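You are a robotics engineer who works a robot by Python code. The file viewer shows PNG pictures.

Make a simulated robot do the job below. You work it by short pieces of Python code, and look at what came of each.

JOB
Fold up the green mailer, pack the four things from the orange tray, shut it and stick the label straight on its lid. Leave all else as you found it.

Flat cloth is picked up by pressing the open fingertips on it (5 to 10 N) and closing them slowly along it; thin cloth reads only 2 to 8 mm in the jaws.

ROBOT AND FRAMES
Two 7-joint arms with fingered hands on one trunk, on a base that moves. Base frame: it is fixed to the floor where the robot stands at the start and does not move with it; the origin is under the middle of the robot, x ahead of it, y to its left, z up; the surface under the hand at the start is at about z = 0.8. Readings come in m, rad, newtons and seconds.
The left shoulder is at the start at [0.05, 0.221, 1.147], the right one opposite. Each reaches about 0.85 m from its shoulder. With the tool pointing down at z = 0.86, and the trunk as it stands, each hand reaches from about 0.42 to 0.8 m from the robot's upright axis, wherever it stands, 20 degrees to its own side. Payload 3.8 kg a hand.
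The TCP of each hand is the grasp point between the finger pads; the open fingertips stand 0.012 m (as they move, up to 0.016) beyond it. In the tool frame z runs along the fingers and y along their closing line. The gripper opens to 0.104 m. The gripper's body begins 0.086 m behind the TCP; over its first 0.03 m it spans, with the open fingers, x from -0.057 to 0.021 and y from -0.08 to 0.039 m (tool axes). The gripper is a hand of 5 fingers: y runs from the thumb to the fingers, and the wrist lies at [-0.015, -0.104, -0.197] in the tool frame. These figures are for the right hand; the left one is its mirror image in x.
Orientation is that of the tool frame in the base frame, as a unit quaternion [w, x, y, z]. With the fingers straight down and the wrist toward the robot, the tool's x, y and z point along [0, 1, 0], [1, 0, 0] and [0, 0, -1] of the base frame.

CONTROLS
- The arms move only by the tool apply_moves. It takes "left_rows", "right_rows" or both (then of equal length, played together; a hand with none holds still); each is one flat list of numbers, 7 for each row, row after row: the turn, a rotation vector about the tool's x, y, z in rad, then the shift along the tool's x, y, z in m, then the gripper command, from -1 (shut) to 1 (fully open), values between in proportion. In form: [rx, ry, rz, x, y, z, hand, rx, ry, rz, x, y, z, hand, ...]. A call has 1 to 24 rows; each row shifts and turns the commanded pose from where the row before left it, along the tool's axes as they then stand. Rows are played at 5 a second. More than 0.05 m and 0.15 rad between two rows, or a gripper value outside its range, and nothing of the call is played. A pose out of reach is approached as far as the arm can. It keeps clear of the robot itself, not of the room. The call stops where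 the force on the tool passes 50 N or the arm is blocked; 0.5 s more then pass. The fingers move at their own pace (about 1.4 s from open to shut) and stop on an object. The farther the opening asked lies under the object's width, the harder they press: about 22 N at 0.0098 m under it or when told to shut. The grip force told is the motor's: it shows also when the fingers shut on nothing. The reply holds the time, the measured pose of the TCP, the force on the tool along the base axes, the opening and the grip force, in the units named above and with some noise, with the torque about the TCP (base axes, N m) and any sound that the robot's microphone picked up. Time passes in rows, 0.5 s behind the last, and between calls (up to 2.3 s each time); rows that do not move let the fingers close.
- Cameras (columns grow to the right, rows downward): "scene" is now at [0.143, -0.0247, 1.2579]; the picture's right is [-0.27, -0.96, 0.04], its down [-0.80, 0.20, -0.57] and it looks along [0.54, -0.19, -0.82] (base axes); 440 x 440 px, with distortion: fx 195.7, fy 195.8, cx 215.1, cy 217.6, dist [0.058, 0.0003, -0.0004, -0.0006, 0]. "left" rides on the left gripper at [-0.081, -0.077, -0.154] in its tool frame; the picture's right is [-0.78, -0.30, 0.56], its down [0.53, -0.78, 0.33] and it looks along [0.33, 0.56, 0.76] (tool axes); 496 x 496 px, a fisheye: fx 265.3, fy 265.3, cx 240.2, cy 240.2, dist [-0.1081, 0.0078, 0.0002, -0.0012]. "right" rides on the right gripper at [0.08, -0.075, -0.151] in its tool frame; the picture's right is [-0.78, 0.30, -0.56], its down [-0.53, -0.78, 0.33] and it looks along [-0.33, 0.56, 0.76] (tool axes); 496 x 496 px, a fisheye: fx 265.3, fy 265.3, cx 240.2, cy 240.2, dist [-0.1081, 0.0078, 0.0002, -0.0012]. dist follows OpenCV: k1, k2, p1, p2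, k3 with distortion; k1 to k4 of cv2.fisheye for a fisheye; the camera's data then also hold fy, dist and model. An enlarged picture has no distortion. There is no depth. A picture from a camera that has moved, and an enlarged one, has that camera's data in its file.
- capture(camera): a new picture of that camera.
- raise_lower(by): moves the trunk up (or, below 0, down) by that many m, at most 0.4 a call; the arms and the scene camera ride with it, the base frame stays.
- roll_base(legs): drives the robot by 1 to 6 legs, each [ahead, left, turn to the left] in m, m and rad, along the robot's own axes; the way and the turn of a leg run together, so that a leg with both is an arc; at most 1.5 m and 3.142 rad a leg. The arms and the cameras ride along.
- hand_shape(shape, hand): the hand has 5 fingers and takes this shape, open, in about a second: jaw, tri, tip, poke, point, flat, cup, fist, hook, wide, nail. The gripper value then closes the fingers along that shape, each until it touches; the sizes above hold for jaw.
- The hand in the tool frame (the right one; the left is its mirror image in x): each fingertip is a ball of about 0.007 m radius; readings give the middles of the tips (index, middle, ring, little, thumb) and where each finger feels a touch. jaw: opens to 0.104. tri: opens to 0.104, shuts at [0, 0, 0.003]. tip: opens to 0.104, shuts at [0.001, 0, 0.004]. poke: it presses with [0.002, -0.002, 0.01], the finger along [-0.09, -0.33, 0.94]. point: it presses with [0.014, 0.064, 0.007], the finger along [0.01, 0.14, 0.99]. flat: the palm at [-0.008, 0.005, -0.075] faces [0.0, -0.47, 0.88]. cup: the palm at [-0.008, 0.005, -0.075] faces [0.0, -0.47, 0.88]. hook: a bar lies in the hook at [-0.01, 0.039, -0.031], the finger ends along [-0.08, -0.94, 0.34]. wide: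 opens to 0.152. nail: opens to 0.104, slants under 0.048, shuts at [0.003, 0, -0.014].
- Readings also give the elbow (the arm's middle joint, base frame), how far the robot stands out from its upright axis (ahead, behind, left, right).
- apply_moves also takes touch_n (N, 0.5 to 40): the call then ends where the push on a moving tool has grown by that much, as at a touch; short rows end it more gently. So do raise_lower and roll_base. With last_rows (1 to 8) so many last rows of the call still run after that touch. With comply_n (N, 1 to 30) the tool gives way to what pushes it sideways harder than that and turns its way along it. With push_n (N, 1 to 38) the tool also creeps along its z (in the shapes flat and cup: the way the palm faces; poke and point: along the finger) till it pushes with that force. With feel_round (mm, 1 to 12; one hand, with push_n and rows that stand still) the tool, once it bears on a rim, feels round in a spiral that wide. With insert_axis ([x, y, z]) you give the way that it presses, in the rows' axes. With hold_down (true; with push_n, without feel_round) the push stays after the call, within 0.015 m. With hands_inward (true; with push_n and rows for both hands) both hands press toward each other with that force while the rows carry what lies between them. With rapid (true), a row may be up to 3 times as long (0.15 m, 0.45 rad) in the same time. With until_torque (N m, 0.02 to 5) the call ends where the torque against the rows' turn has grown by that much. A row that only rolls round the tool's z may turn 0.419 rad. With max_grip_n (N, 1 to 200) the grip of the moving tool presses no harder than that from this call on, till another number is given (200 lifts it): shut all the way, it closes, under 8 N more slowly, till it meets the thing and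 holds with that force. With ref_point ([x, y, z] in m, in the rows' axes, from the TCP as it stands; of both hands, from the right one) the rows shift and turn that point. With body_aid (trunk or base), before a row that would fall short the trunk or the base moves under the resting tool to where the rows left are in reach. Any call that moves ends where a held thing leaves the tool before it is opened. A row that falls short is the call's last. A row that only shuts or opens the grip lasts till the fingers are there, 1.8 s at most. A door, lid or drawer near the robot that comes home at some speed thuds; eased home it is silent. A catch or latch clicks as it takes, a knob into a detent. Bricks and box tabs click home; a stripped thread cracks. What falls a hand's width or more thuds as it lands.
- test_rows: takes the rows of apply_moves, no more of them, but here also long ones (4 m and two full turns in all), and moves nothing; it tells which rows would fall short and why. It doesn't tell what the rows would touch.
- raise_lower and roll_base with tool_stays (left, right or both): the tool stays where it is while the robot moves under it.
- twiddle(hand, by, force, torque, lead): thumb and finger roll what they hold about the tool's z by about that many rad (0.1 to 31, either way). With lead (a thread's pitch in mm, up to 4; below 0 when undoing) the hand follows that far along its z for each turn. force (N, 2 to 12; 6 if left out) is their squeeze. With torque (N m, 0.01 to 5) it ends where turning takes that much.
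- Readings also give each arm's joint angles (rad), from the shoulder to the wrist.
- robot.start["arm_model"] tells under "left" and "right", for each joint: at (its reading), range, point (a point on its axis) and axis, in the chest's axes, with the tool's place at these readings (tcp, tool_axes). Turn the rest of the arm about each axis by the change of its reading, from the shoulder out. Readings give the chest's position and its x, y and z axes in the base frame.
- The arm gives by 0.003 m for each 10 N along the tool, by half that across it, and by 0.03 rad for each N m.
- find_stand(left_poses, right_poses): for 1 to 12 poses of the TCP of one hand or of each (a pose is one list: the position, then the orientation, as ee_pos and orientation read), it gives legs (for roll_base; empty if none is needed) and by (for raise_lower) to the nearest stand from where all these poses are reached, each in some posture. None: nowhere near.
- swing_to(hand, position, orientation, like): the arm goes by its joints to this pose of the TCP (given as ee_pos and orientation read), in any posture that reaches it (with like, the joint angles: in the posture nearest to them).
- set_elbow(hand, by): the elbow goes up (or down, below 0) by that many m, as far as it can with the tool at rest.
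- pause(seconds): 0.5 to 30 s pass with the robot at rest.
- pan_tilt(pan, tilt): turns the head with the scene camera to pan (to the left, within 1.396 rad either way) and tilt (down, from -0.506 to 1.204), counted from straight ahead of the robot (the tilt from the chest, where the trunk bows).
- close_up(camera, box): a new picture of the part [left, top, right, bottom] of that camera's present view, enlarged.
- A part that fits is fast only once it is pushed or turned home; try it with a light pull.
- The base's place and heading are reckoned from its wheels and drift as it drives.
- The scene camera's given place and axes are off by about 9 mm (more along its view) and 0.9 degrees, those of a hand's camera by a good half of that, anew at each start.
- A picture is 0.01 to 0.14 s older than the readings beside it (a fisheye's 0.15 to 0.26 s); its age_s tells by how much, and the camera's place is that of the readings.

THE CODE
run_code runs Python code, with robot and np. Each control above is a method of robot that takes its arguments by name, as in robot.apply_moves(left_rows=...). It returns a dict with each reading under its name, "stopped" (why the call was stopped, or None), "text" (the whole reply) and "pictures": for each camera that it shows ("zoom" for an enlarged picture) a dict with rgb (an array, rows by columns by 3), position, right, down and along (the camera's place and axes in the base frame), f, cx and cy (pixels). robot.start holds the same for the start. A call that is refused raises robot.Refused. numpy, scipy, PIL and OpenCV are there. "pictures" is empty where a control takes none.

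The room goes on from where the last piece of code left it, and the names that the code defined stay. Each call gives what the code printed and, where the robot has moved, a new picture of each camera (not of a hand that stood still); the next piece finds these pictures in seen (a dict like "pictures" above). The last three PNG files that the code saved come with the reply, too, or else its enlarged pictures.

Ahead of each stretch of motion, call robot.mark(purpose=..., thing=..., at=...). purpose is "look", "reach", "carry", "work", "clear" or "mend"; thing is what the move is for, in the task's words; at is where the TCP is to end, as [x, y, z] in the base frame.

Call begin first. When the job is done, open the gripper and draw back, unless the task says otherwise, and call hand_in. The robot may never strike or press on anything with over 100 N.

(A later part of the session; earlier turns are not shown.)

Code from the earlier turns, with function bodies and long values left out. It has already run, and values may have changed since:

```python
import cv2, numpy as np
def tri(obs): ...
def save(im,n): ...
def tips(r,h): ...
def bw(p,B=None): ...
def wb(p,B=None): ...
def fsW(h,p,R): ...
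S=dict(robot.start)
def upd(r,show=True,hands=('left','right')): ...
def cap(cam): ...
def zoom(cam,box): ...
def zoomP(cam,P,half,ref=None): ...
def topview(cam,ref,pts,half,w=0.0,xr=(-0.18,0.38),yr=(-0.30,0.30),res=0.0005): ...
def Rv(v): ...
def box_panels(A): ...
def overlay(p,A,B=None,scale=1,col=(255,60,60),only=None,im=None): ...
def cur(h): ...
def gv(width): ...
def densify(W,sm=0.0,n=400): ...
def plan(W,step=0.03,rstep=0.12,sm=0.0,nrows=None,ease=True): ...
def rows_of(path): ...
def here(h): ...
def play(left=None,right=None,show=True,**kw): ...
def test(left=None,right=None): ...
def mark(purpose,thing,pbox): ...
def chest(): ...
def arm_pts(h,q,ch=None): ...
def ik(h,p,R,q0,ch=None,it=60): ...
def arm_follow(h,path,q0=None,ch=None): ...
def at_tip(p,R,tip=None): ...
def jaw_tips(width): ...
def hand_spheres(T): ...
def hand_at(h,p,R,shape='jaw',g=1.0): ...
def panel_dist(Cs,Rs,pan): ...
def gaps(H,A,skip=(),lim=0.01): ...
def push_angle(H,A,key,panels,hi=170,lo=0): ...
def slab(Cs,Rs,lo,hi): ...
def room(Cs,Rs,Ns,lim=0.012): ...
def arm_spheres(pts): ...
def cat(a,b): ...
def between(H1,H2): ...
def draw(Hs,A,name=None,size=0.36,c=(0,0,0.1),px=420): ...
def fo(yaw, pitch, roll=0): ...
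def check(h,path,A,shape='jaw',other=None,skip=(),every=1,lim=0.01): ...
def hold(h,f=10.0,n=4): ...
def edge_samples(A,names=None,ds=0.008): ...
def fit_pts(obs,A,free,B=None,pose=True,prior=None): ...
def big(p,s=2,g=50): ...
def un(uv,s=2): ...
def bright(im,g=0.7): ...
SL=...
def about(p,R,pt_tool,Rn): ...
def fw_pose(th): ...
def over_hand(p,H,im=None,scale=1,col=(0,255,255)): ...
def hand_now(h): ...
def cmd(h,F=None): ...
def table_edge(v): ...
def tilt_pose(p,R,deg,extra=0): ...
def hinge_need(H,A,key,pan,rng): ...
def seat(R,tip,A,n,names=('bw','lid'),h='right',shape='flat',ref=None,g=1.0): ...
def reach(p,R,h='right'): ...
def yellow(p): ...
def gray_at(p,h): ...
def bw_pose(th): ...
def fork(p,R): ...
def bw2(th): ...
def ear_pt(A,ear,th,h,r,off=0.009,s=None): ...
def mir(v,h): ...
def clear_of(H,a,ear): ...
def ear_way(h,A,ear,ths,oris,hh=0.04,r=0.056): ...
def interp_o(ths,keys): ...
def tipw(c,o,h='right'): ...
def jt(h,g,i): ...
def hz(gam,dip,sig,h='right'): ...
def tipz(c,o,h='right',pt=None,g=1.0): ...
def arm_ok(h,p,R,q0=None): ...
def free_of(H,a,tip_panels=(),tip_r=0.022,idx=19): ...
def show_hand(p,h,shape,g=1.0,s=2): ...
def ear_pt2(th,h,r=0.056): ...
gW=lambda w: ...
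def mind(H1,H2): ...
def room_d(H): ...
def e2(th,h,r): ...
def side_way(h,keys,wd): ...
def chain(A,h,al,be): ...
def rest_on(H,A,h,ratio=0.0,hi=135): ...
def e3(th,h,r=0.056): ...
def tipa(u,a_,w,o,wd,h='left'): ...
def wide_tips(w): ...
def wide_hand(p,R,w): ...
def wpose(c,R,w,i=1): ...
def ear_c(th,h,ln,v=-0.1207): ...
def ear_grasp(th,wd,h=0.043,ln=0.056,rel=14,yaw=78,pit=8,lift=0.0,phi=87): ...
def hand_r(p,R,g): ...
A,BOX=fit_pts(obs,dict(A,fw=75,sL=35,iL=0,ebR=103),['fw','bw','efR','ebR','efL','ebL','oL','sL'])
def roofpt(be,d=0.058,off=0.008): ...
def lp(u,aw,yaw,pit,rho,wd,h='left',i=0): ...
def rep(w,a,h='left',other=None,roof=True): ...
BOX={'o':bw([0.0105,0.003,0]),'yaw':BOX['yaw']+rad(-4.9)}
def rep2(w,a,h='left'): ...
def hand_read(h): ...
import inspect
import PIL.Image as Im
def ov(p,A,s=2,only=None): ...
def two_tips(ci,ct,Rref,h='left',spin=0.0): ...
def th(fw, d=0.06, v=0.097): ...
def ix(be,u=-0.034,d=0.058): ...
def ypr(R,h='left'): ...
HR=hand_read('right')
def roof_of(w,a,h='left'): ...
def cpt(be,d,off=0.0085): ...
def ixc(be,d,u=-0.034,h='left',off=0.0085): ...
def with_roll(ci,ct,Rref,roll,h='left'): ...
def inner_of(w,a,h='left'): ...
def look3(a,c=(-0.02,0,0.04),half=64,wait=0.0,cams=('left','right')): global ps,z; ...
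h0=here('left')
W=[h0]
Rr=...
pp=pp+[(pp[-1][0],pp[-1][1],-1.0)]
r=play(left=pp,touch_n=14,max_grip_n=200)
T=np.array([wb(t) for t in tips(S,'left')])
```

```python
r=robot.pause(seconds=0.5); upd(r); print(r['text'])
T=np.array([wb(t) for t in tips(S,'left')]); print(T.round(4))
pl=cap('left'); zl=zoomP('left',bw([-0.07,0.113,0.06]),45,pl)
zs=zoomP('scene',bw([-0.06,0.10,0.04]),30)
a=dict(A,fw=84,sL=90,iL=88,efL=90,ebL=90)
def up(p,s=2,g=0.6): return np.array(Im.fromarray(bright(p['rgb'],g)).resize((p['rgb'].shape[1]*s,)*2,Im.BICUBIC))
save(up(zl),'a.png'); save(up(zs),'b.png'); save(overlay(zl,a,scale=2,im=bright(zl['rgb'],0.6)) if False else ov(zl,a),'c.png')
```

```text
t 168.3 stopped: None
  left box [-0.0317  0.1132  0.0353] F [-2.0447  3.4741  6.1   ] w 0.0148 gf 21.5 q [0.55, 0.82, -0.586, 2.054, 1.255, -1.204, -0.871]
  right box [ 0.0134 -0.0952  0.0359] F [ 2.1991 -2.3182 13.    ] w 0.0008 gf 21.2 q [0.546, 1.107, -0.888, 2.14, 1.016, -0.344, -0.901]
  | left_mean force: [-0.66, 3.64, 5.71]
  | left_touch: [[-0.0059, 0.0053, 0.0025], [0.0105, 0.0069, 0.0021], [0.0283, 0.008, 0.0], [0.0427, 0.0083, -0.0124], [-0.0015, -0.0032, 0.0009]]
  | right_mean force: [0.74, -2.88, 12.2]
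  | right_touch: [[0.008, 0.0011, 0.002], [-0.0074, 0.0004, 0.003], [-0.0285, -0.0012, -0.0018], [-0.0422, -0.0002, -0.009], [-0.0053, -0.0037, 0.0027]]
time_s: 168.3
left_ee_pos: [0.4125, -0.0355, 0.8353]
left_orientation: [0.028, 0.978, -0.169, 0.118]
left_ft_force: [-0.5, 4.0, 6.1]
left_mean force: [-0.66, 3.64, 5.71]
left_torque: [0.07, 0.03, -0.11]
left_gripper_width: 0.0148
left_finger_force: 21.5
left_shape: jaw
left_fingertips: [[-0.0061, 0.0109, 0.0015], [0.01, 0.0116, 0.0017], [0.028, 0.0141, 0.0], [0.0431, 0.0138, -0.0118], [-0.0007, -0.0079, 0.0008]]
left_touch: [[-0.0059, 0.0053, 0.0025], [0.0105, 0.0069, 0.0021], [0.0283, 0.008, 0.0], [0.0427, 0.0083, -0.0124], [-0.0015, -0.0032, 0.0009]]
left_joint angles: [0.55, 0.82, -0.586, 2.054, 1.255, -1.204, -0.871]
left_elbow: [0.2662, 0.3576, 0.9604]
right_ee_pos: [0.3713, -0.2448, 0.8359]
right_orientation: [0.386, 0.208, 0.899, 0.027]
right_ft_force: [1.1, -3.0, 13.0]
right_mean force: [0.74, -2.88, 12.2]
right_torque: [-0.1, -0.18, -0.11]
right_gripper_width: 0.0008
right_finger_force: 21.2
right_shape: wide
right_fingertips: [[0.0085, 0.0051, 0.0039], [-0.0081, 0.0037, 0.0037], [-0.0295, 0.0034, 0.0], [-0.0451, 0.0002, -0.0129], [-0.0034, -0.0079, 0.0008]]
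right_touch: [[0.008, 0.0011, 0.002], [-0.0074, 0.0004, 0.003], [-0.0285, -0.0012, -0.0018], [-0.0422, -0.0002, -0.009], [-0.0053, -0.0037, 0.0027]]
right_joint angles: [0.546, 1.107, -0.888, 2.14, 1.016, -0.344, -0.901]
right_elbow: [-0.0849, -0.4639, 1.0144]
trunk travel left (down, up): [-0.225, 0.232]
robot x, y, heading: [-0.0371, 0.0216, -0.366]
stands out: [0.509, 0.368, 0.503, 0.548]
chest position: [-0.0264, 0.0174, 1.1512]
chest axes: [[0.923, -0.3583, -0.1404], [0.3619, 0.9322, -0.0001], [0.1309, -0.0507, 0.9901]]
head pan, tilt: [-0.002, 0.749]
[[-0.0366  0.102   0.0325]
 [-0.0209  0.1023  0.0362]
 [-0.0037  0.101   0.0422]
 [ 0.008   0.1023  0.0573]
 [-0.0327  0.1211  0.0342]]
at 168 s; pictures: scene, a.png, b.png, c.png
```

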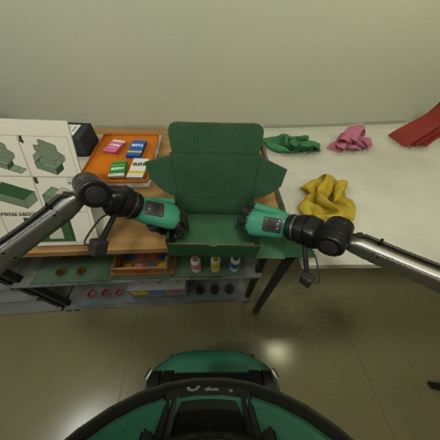

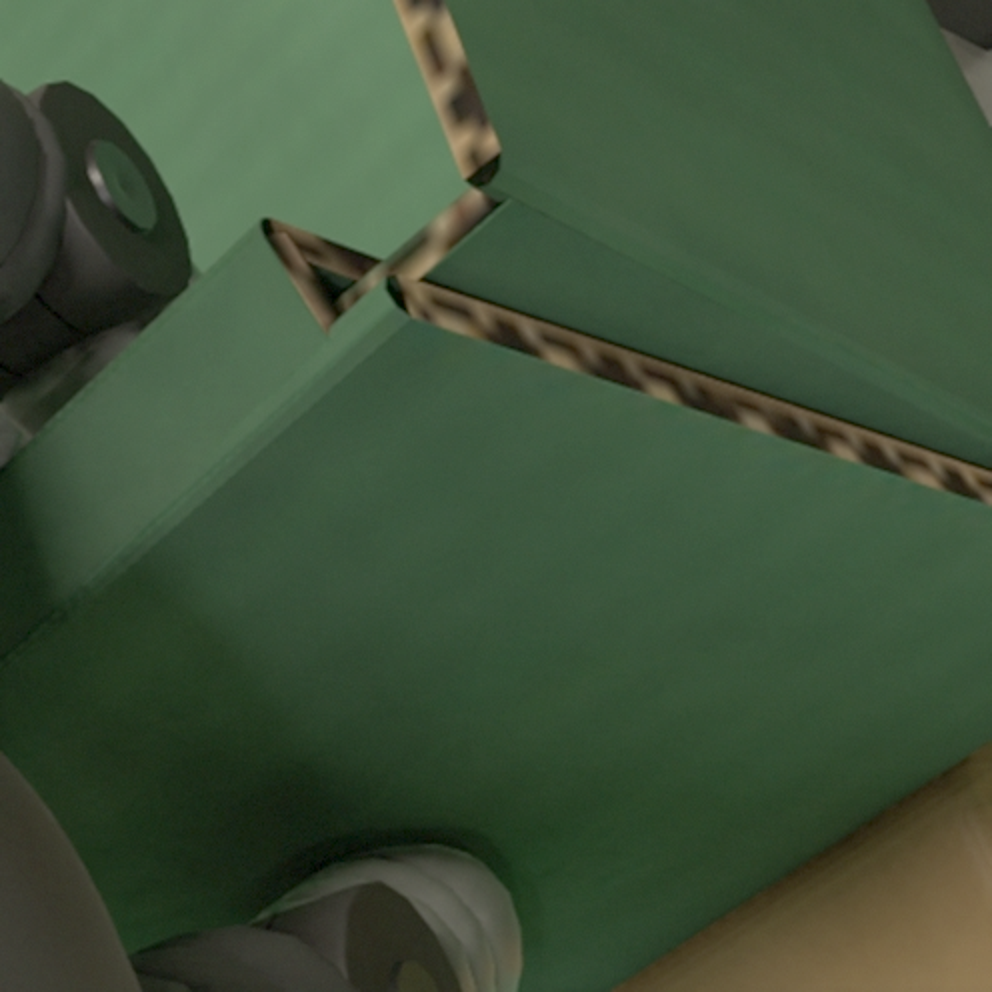

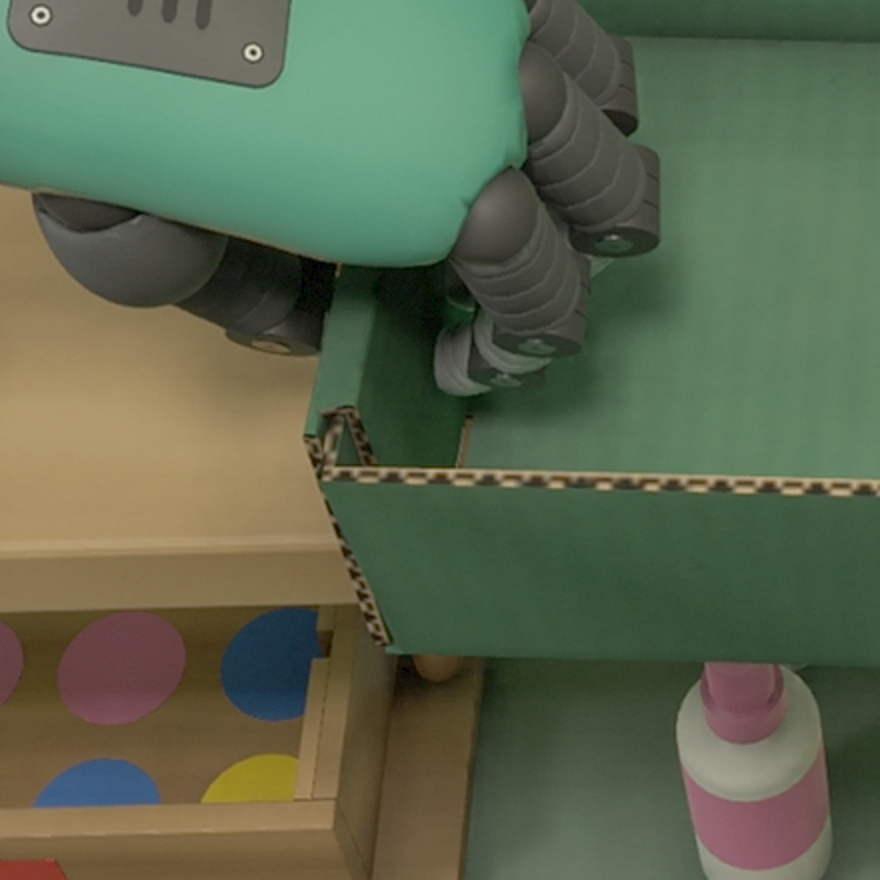

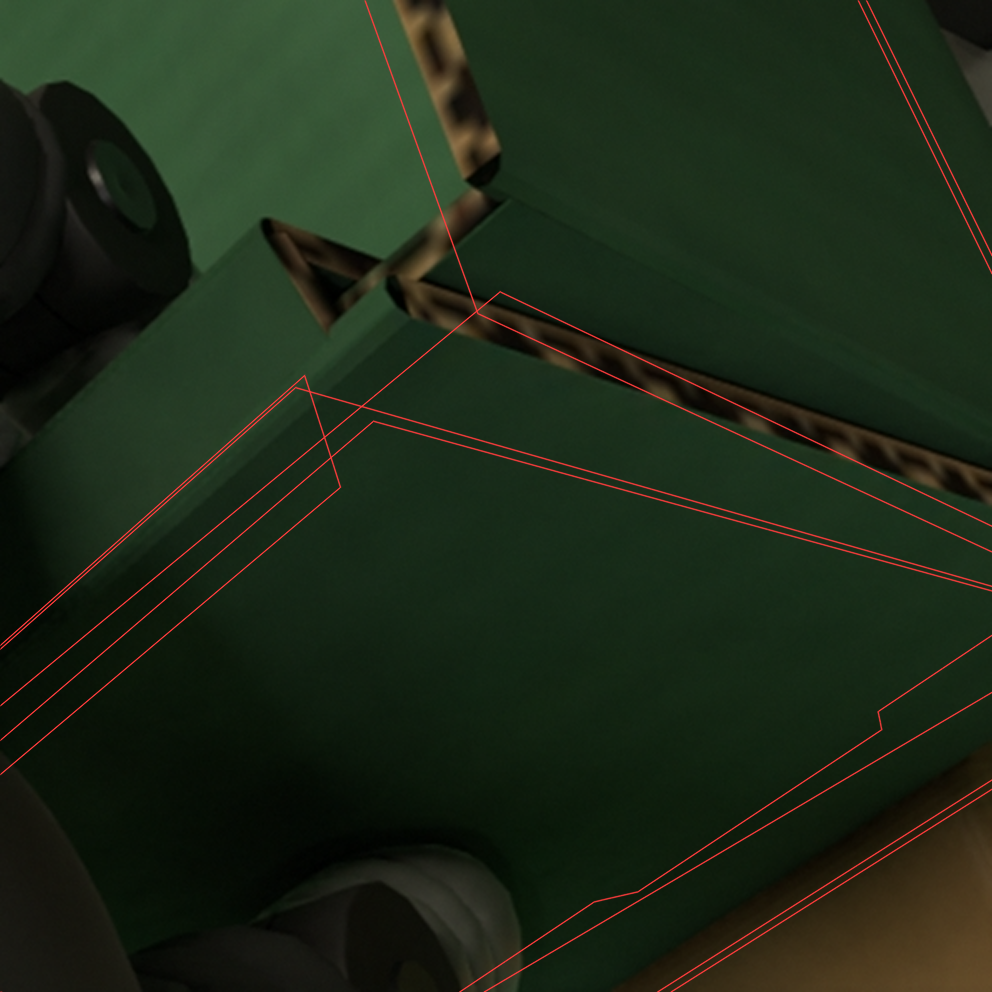

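```python
def snd(r): print('SOUND',[l for l in r['text'].split('\n') if any(k in l.lower() for k in ('sound','click','thud','heard','microphone'))])
mark('work','green mailer',cur('left')[0]-[0,0,0.003])
r=robot.apply_moves(left_rows=[0,0,0,0,0,0,-1.0]*6,push_n=20); upd(r); snd(r)
T=np.array([wb(t) for t in tips(S,'left')]); print(T.round(4))
pl=cap('left'); zl=zoomP('left',bw([-0.07,0.113,0.06]),45,pl)
zs=zoomP('scene',bw([-0.06,0.10,0.04]),30)
save(up(zl),'a.png'); save(up(zs),'b.png')
```

```text
t 169.7 stopped: None
  left box [-0.03    0.1136  0.0342] F [-6.4702  3.6328 18.5   ] w 0.0143 gf 21.6 q [0.548, 0.819, -0.586, 2.049, 1.255, -1.197, -0.883]
  right box [ 0.0128 -0.0968  0.0348] F [ 3.6033 -2.0386 10.8   ] w 0.0001 gf 21.6 q [0.548, 1.107, -0.892, 2.136, 1.021, -0.344, -0.904]
  | left_mean force: [-3.27, 6.27, 16.32]
  | left_touch: [[-0.0056, 0.006, 0.0018], [0.0109, 0.0063, 0.0018], [0.0276, 0.0077, -0.0006], [0.0431, 0.009, -0.0127], [-0.0013, -0.0026, 0.0009]]
  | right_mean force: [1.84, -3.38, 10.52]
  | right_touch: [[0.0075, 0.0015, 0.0016], [-0.0116, -0.0008, 0.0016], [-0.0279, -0.0009, -0.0013], [-0.0422, 0.0004, -0.0098], [-0.0057, -0.0033, 0.0031]]
  | left joints allow a turn about the tool's z of: [2.967, -2.618]
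SOUND []
[[-0.035   0.1027  0.0314]
 [-0.0192  0.1026  0.0353]
 [-0.0018  0.1019  0.0414]
 [ 0.009   0.1021  0.0572]
 [-0.031   0.1214  0.0331]]
at 170 s; pictures: scene, a.png, b.png
```

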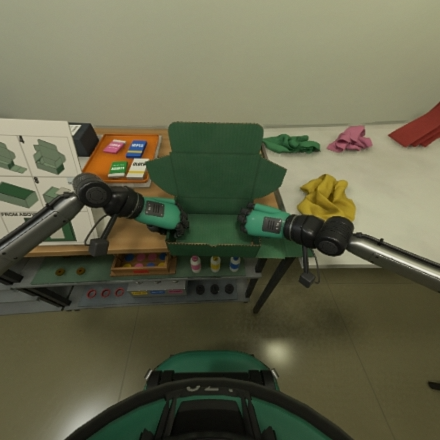

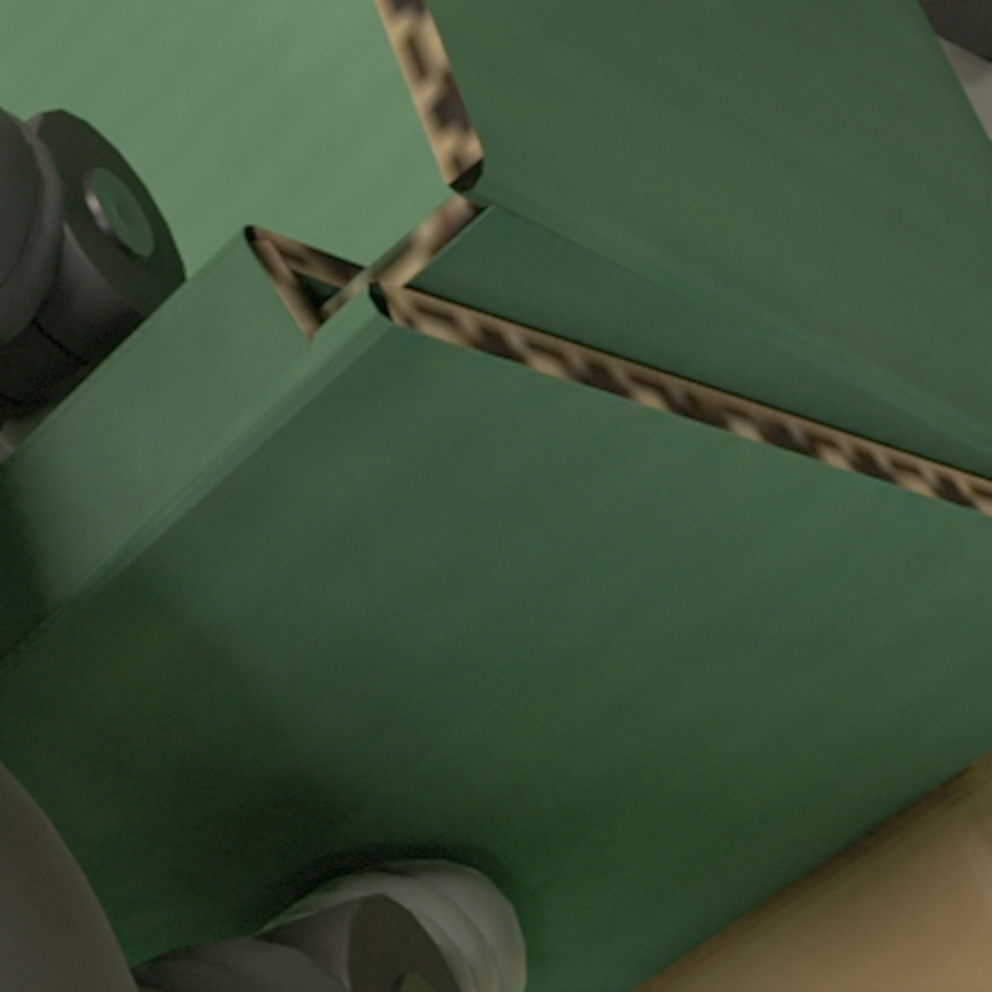

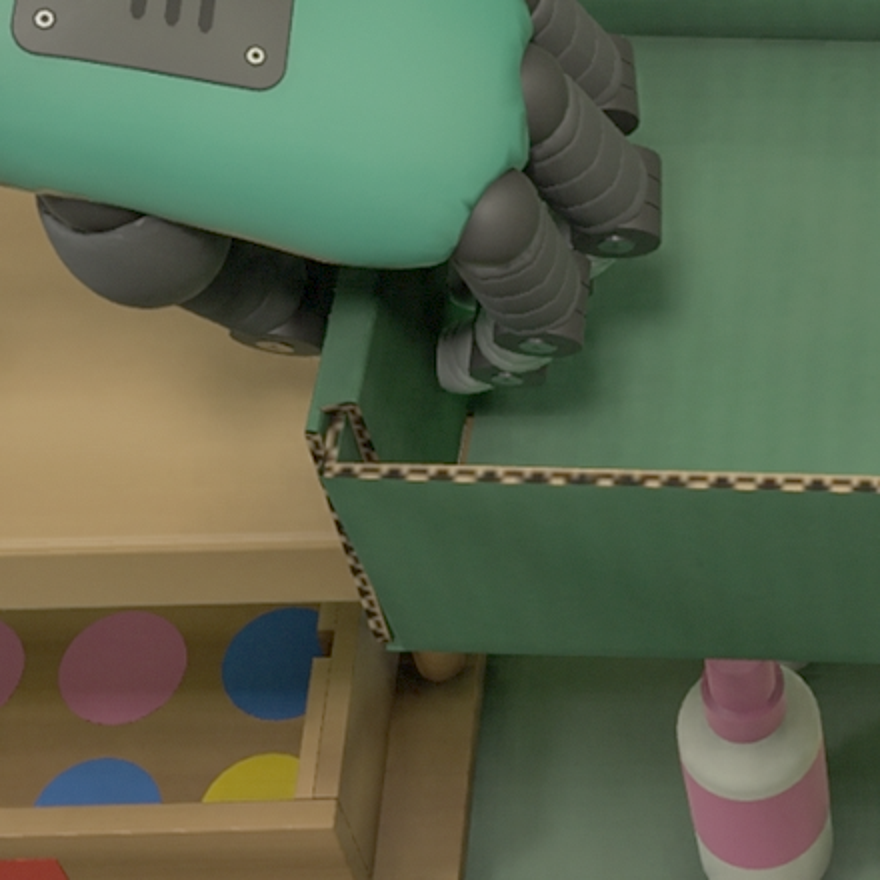

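```python
np.set_printoptions(precision=4,suppress=True)
P_=box_panels(dict(A,fw=84,oL=90,sL=90,iL=90,efL=90,ebL=90))
for k in ('oL','sL','iL','efL'): print(k); print(P_[k][0])
print(SL if not callable(SL) else 'f')
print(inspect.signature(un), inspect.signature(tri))
# rays of the strip's corners
zb=zoomP('scene',bw([0.05,0.11,0.05]),25)
save(up(zb),'b.png')
zt=zoomP('scene',bw([-0.035,0.108,0.005]),12)
save(up(zt,g=0.45),'c.png')
save(ov(zs,dict(A,fw=84,oL=90,sL=90,iL=90,efL=90,ebL=90)),'a.png')
```

```text
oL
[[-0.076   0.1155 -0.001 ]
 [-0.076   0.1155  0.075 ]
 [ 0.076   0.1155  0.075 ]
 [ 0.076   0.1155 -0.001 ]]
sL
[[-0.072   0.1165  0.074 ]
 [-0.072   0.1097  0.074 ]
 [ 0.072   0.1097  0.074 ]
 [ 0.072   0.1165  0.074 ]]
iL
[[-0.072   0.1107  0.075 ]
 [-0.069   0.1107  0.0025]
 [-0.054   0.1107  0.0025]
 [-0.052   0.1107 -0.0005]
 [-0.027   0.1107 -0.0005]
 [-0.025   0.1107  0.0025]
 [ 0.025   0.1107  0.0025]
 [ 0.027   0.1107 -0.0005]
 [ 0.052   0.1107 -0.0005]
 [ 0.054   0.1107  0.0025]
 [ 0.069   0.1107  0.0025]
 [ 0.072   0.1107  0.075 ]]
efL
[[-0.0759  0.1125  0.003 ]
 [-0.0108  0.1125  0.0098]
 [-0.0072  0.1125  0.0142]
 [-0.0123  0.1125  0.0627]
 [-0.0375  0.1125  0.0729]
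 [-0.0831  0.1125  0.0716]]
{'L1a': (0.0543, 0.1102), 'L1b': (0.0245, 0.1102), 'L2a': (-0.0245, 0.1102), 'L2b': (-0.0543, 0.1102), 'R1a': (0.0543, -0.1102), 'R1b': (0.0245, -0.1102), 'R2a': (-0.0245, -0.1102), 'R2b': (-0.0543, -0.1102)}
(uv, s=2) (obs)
at 170 s; pictures: b.png, c.png, a.png
```

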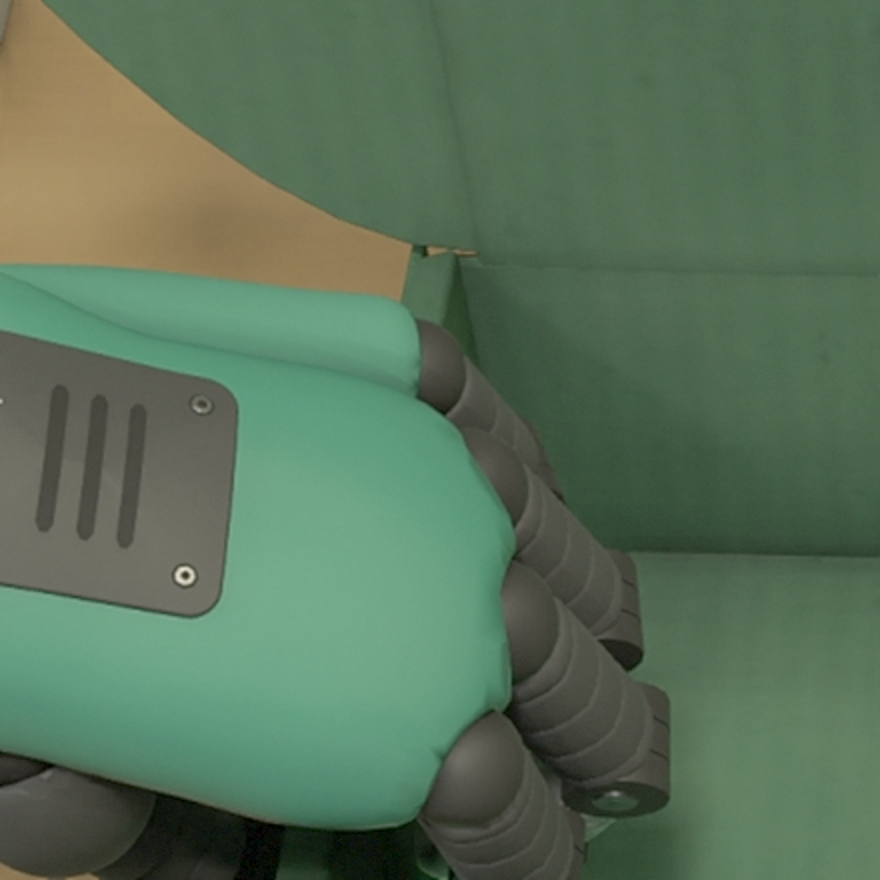

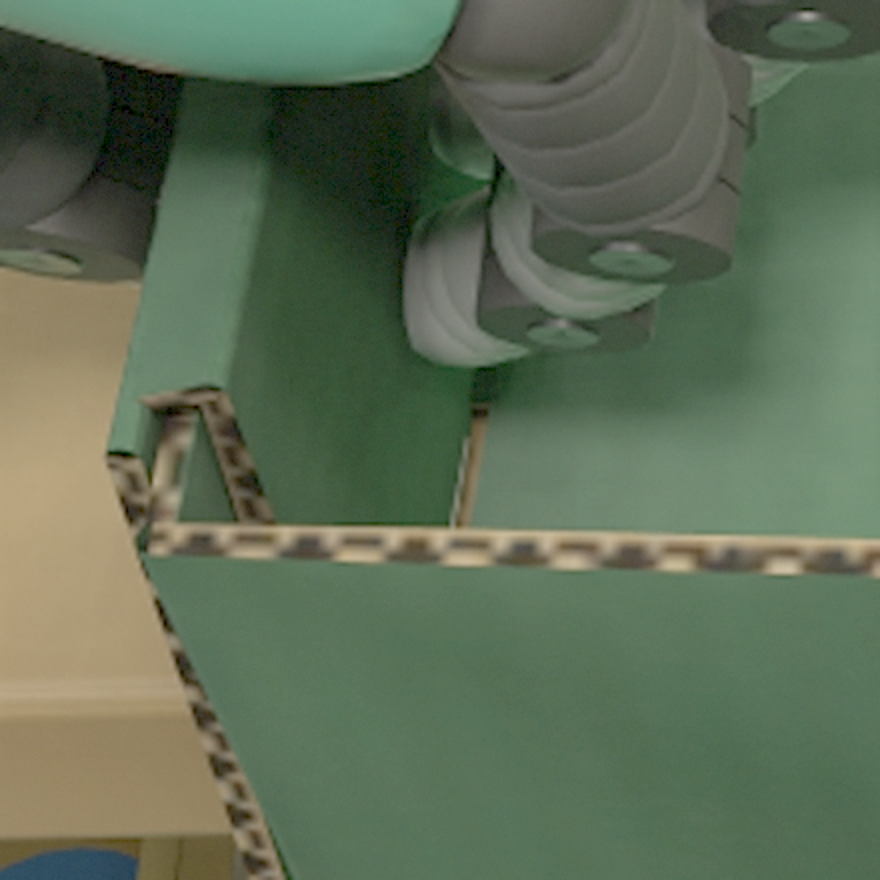

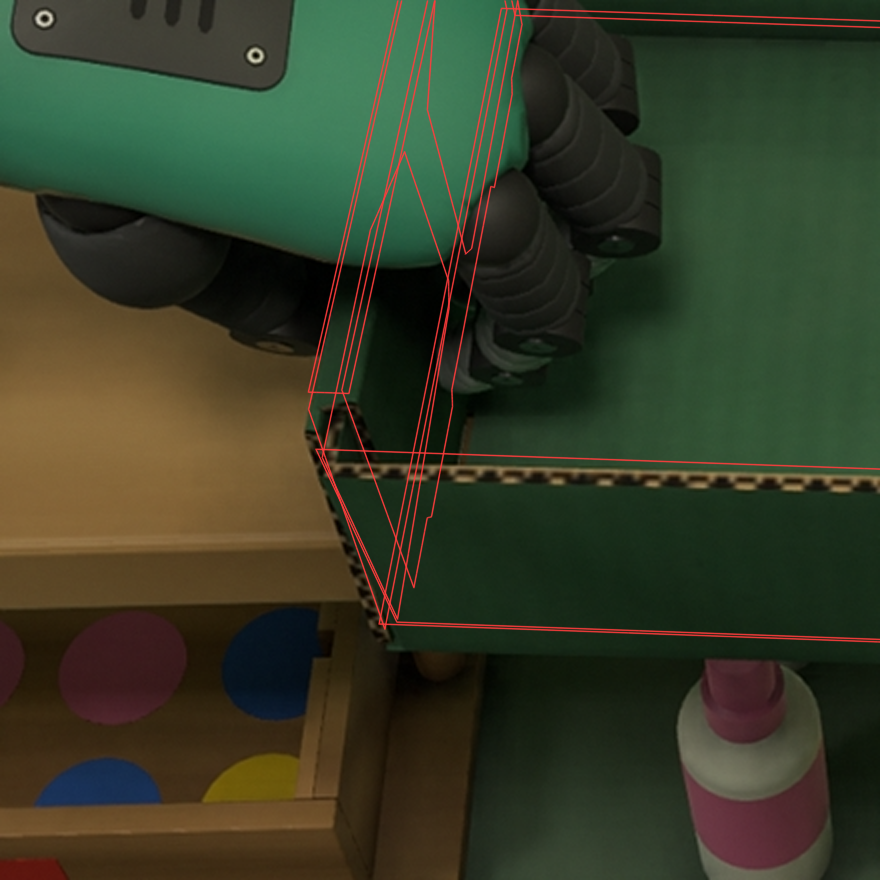

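```python
mark('work','green mailer',cur('left')[0])
p0=here('left')
r=robot.pause(seconds=0.5); upd(r)
F=np.array(S['left_mean force']); c0=cmd('left',F); print(F,c0[0],p0[0])
pp=[c0,(p0[0]+[0,-0.0005,0.0005],p0[1],-1.0),(p0[0]+[0,-0.0005,0.001],p0[1],gv(0.024)),(p0[0]+[0,-0.0005,0.001],p0[1],gv(0.024))]
r=play(left=pp); snd(r)
T=np.array([wb(t) for t in tips(S,'left')]); print(T.round(4))
zt=zoomP('scene',bw([-0.035,0.108,0.005]),12); save(up(zt,g=0.45),'c.png')
zs=zoomP('scene',bw([-0.06,0.10,0.04]),30); save(up(zs),'b.png')
pl=cap('left'); zl=zoomP('left',bw([-0.07,0.113,0.06]),45,pl); save(up(zl),'a.png')
```

```text
t 170.2 stopped: None
  left box [-0.03    0.1136  0.0342] F [-6.0382  4.146  18.7   ] w 0.0143 gf 21.9 q [0.548, 0.819, -0.586, 2.049, 1.255, -1.197, -0.883]
  right box [ 0.0128 -0.0968  0.0348] F [ 3.5908 -2.2619 10.5   ] w 0.0001 gf 21.7 q [0.548, 1.107, -0.892, 2.136, 1.021, -0.344, -0.904]
  | left_mean force: [-4.19, 6.33, 18.99]
  | left_touch: [[-0.0063, 0.0061, 0.002], [0.0105, 0.0076, 0.0019], [0.0283, 0.0091, -0.0015], [0.0432, 0.0096, -0.0127], [-0.0018, -0.0036, 0.0006]]
  | right_mean force: [1.73, -3.42, 10.43]
  | right_touch: [[0.0079, 0.0008, 0.0016], [-0.0122, -0.0015, 0.0019], [-0.028, -0.0008, -0.0021], [-0.0422, 0.001, -0.0092], [-0.006, -0.0042, 0.0025]]
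[-4.19  6.33 18.99] [-0.0283  0.1129  0.0284] [-0.03    0.1136  0.0342]
t 171.9 stopped: None
  left box [-0.0306  0.1131  0.0331] F [-0.6656 -1.4856  1.1   ] w 0.024 gf 0.1 q [0.545, 0.819, -0.59, 2.054, 1.244, -1.197, -0.867]
  right box [ 0.013  -0.0966  0.0349] F [-0.482  -1.4063 11.3   ] w 0.0 gf 21.6 q [0.545, 1.108, -0.888, 2.142, 1.016, -0.346, -0.899]
  | left_touch: [[-0.0052, 0.0096, 0.0031], [0.0101, 0.0106, 0.0028], -, -, -]
  | right_touch: [[0.0077, 0.0003, 0.0022], [-0.011, -0.001, 0.0018], [-0.0282, -0.0008, -0.0022], [-0.0424, 0.0005, -0.0104], [-0.0049, -0.0039, 0.0027]]
  | left joints allow a turn about the tool's z of: [2.967, -2.618]
  err left [-0.5634  0.0389 -2.1   ] mm 0.6 deg
SOUND []
[[-0.0336  0.0952  0.0283]
 [-0.0187  0.0963  0.034 ]
 [-0.0032  0.0971  0.0419]
 [ 0.0087  0.0977  0.055 ]
 [-0.0327  0.1257  0.031 ]]
at 172 s; pictures: scene, left, c.png, b.png, a.png
```

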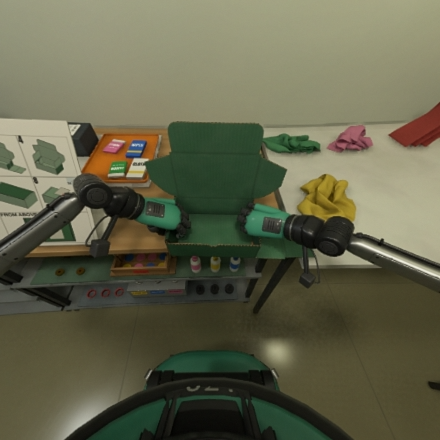

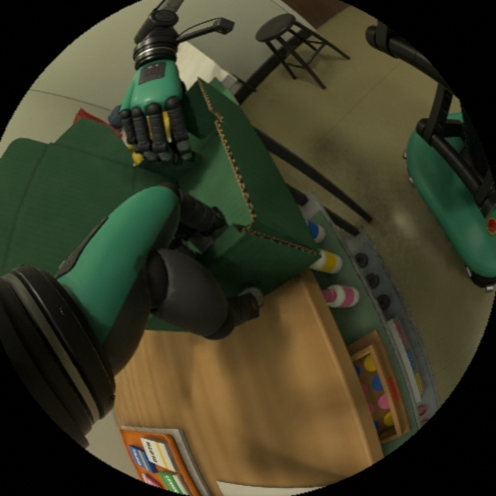

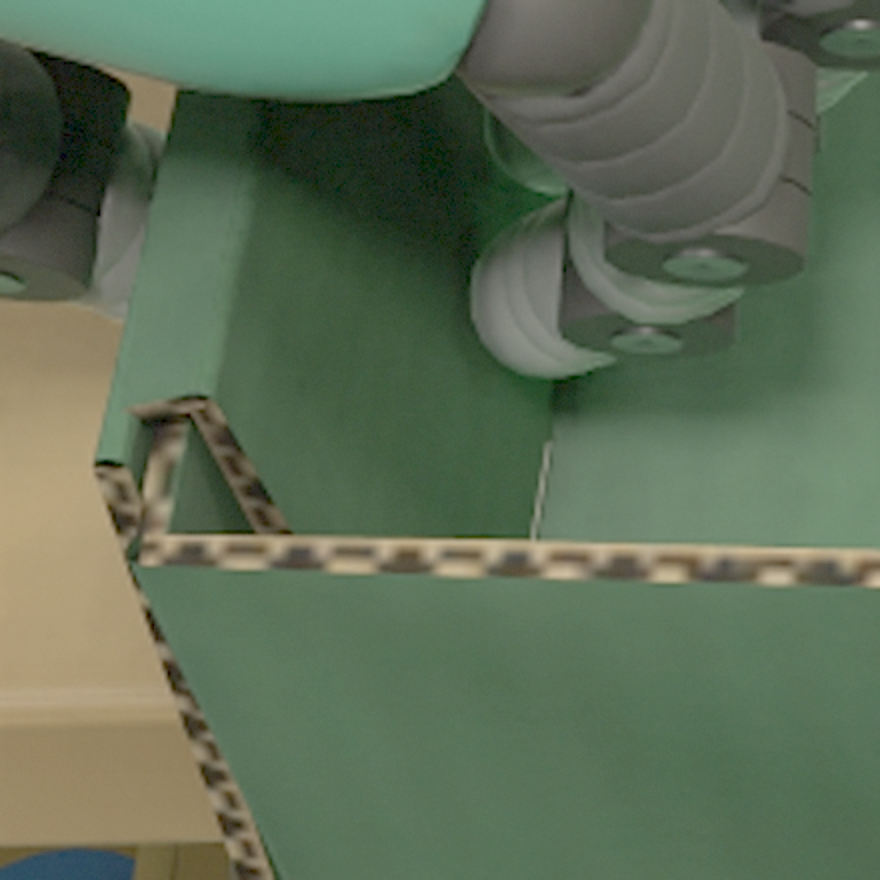

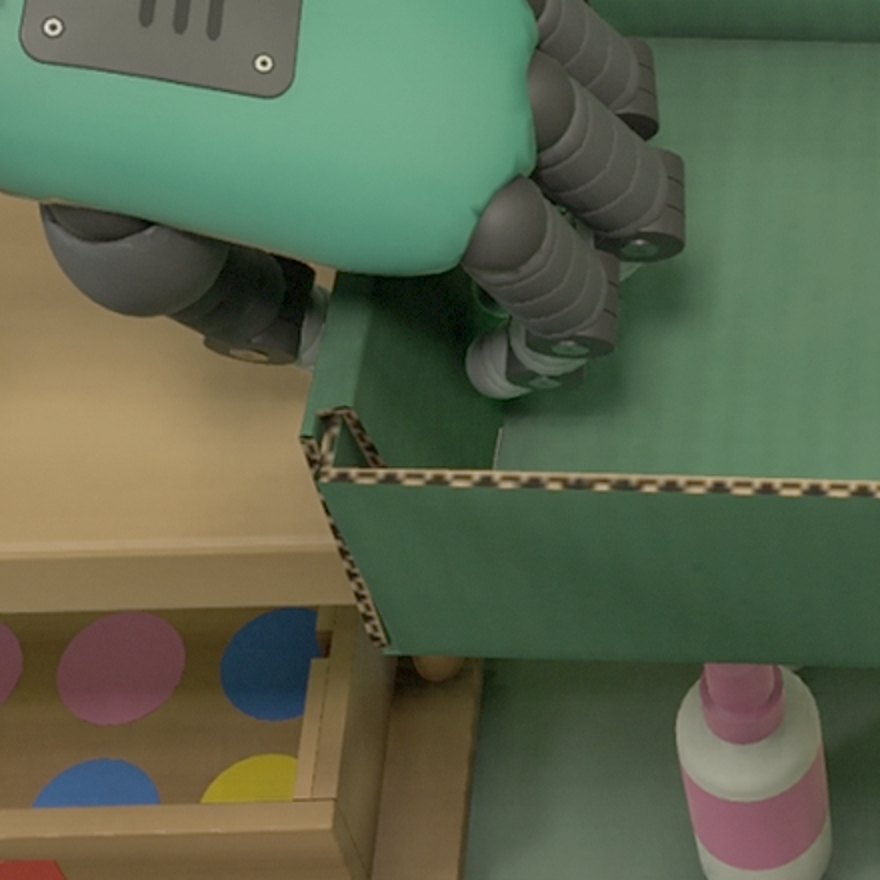

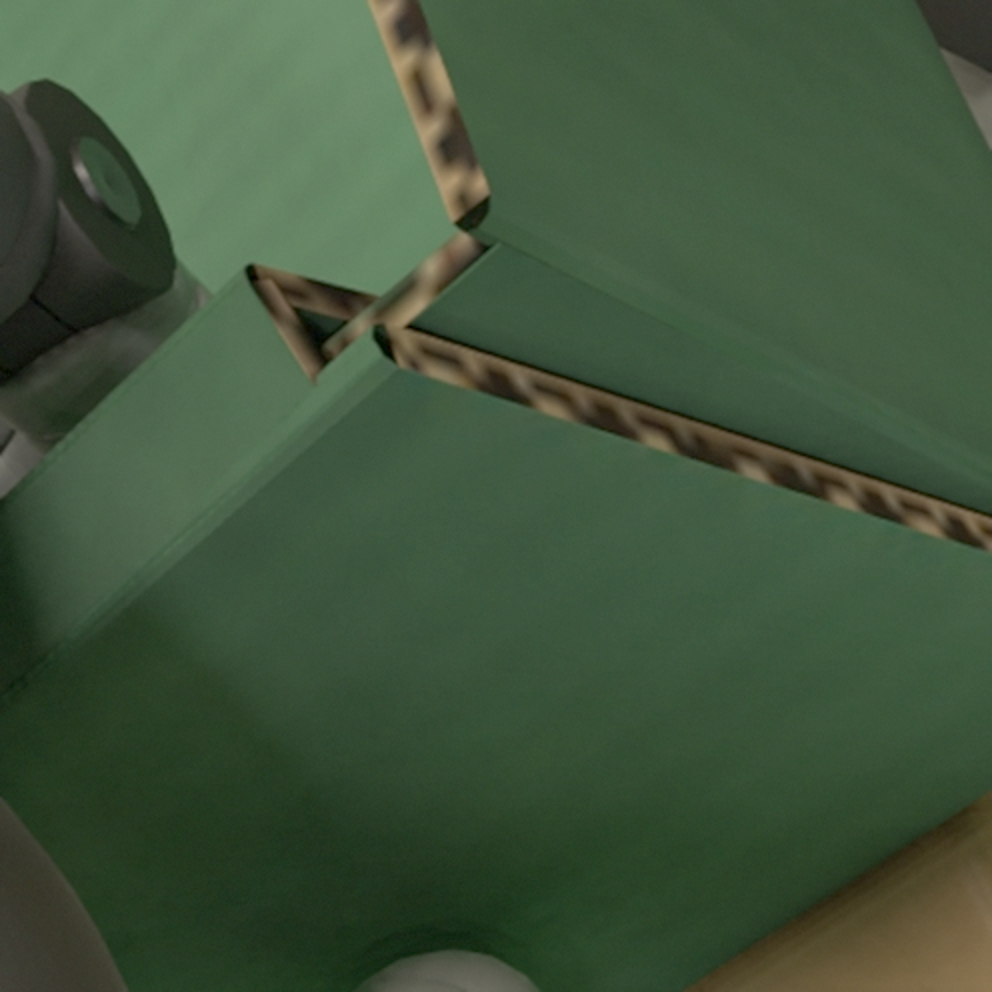

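```python
ps={c:cap(c) for c in ('scene','left','right')}
z=zoomP('scene',bw([-0.02,0.0,0.04]),64,ps['scene'])
obs=[(zl,un((386,346)),'oL',(-0.076,0.1165+0.076)),(zs,un((309,438)),'oL',(-0.076,0.1165+0.076)),(zl,un((473,213)),'fw',(-0.0755-0.074,0.1135))]
print(tri([(zl,un((386,346))),(zs,un((309,438)))]))
print(wb(tri([(zl,un((386,346))),(zs,un((309,438)))])[0]) if isinstance(tri([(zl,un((386,346))),(zs,un((309,438)))]),tuple) else wb(tri([(zl,un((386,346))),(zs,un((309,438)))])))
save(up(z,g=0.8),'a.png'); save(up(ps['left'],g=0.7),'b.png')
print(box_panels(dict(A,fw=90))['fw'][0])
```

```text
(array([ 0.3683, -0.0158,  0.8758]), [0.0009, 0.0009])
[-0.0801  0.1138  0.0758]
[[-0.0745 -0.1135 -0.001 ]
 [-0.0745 -0.1135  0.073 ]
 [-0.0745  0.1135  0.073 ]
 [-0.0745  0.1135 -0.001 ]]
at 172 s; pictures: a.png, b.png
```

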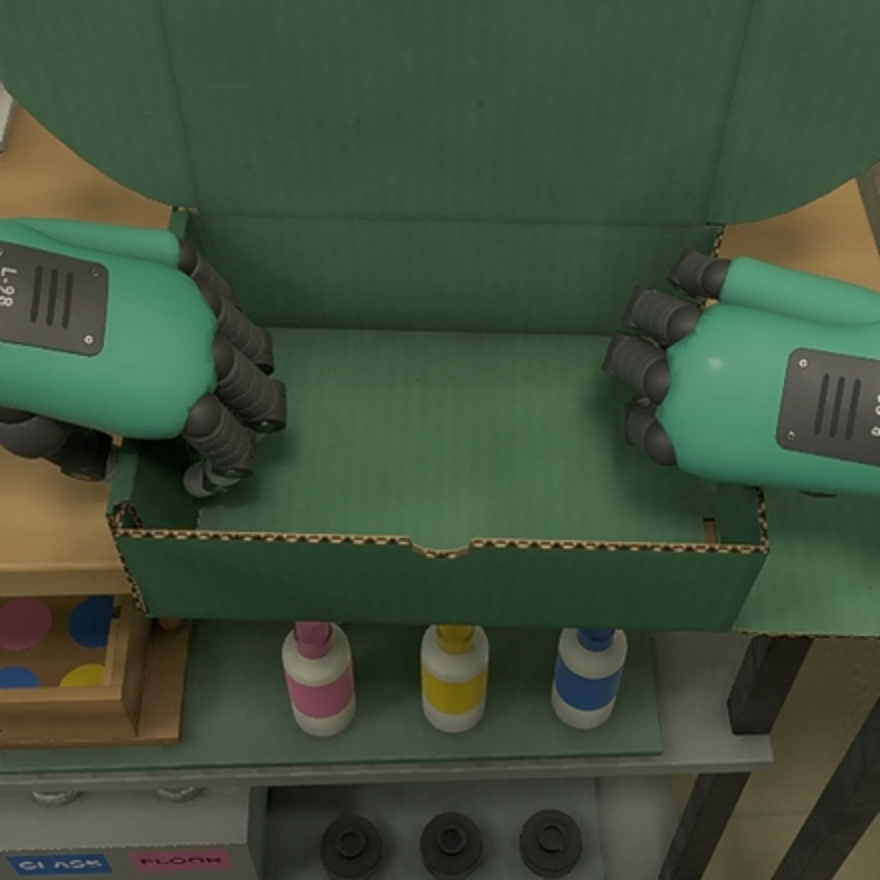

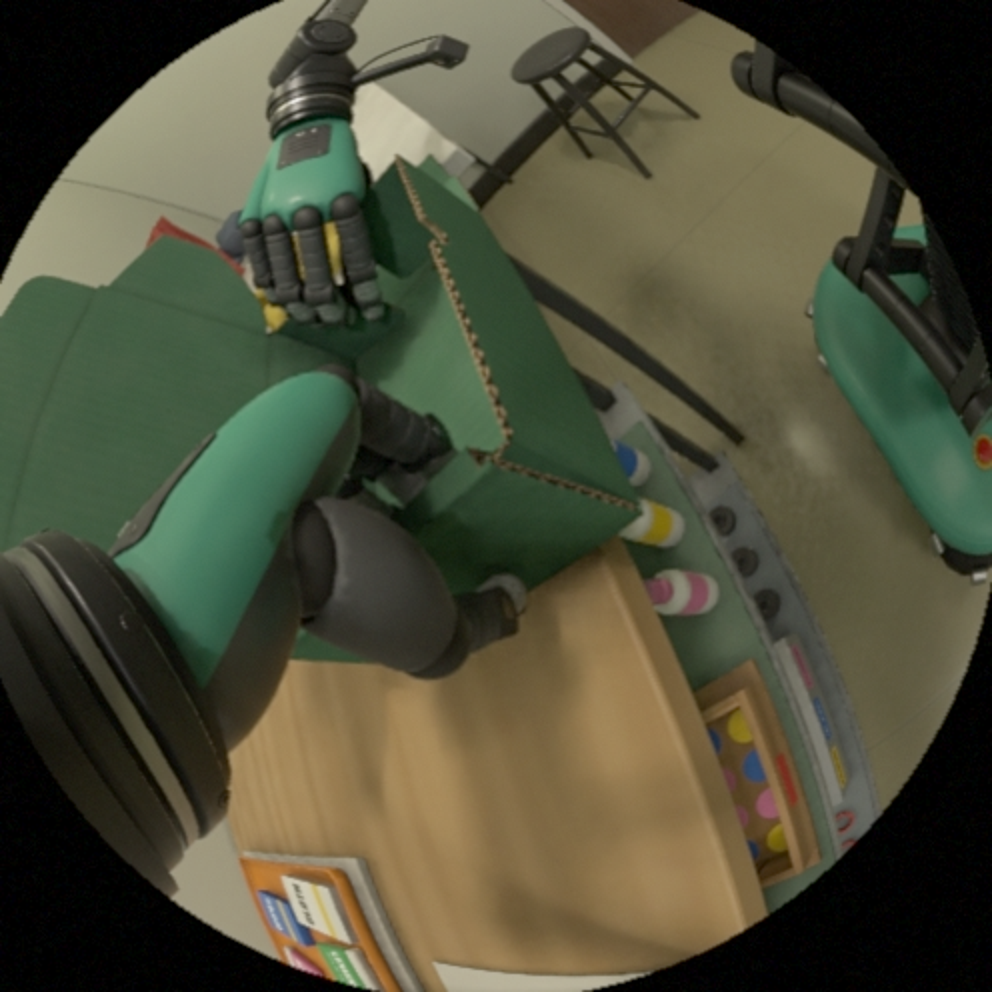

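```python
pl=ps['left']
obs=[(z,un((120,533)),'fw',(-0.1495,0.1135)),(z,un((767,549)),'fw',(-0.1495,-0.1135)),(z,un((148,613)),'fw',(-0.0765,0.1135)),(z,un((736,626)),'fw',(-0.0765,-0.1135)),
     (z,un((720,226)),'bw',(0.0755+0.0765,-0.1135)),
     (pl,un((505,447)),'fw',(-0.1495,0.1135)),(pl,un((399,159)),'fw',(-0.1495,-0.1135)),(pl,un((639,511)),'oL',(-0.076,0.1175)),(pl,un((495,461)),'oL',(-0.076,0.1925))]
A.update(sL=70,iL=104,efL=90,ebL=90,oL=90)
old=dict(BOX)
A,BOX=fit_pts(obs,A,['fw','bw','oL'])
print(A,BOX,old)
print(np.array([wb(t) for t in tips(S,'left')]).round(4)); print(cur('right'))
save(ov(z,A),'a.png'); save(ov(pl,A),'b.png')
```

```text
fit [-1.9 -1.6  0.5] {'fw': 84.7, 'bw': 92.3, 'oL': 90.4} res mm [2.  1.  2.6 2.6 1.9 2.1 2.  2.1 0. ]
{'fw': np.float64(84.7248525161217), 'bw': np.float64(92.32049024046293), 'wR': 13, 'lid': -0.5, 'ebR': 104, 'efR': 91, 'ebL': 90, 'efL': 90, 'oL': np.float64(90.36614095948251), 'sL': 70, 'iL': 104} {'o': array([ 0.3943, -0.1528,  0.8   ]), 'yaw': np.float64(-0.3992732353654238)} {'o': array([ 0.3967, -0.152 ,  0.8   ]), 'yaw': np.float64(-0.4076070127628501)}
[[-0.0309  0.0971  0.0283]
 [-0.016   0.0981  0.034 ]
 [-0.0004  0.0988  0.0419]
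 [ 0.0114  0.0993  0.055 ]
 [-0.0298  0.1276  0.031 ]]
(array([ 0.0142, -0.0951,  0.0349]), array([[-0.7245, -0.0286,  0.6887],
       [ 0.1231,  0.9777,  0.1702],
       [-0.6782,  0.2081, -0.7048]]))
at 172 s; pictures: a.png, b.png
```

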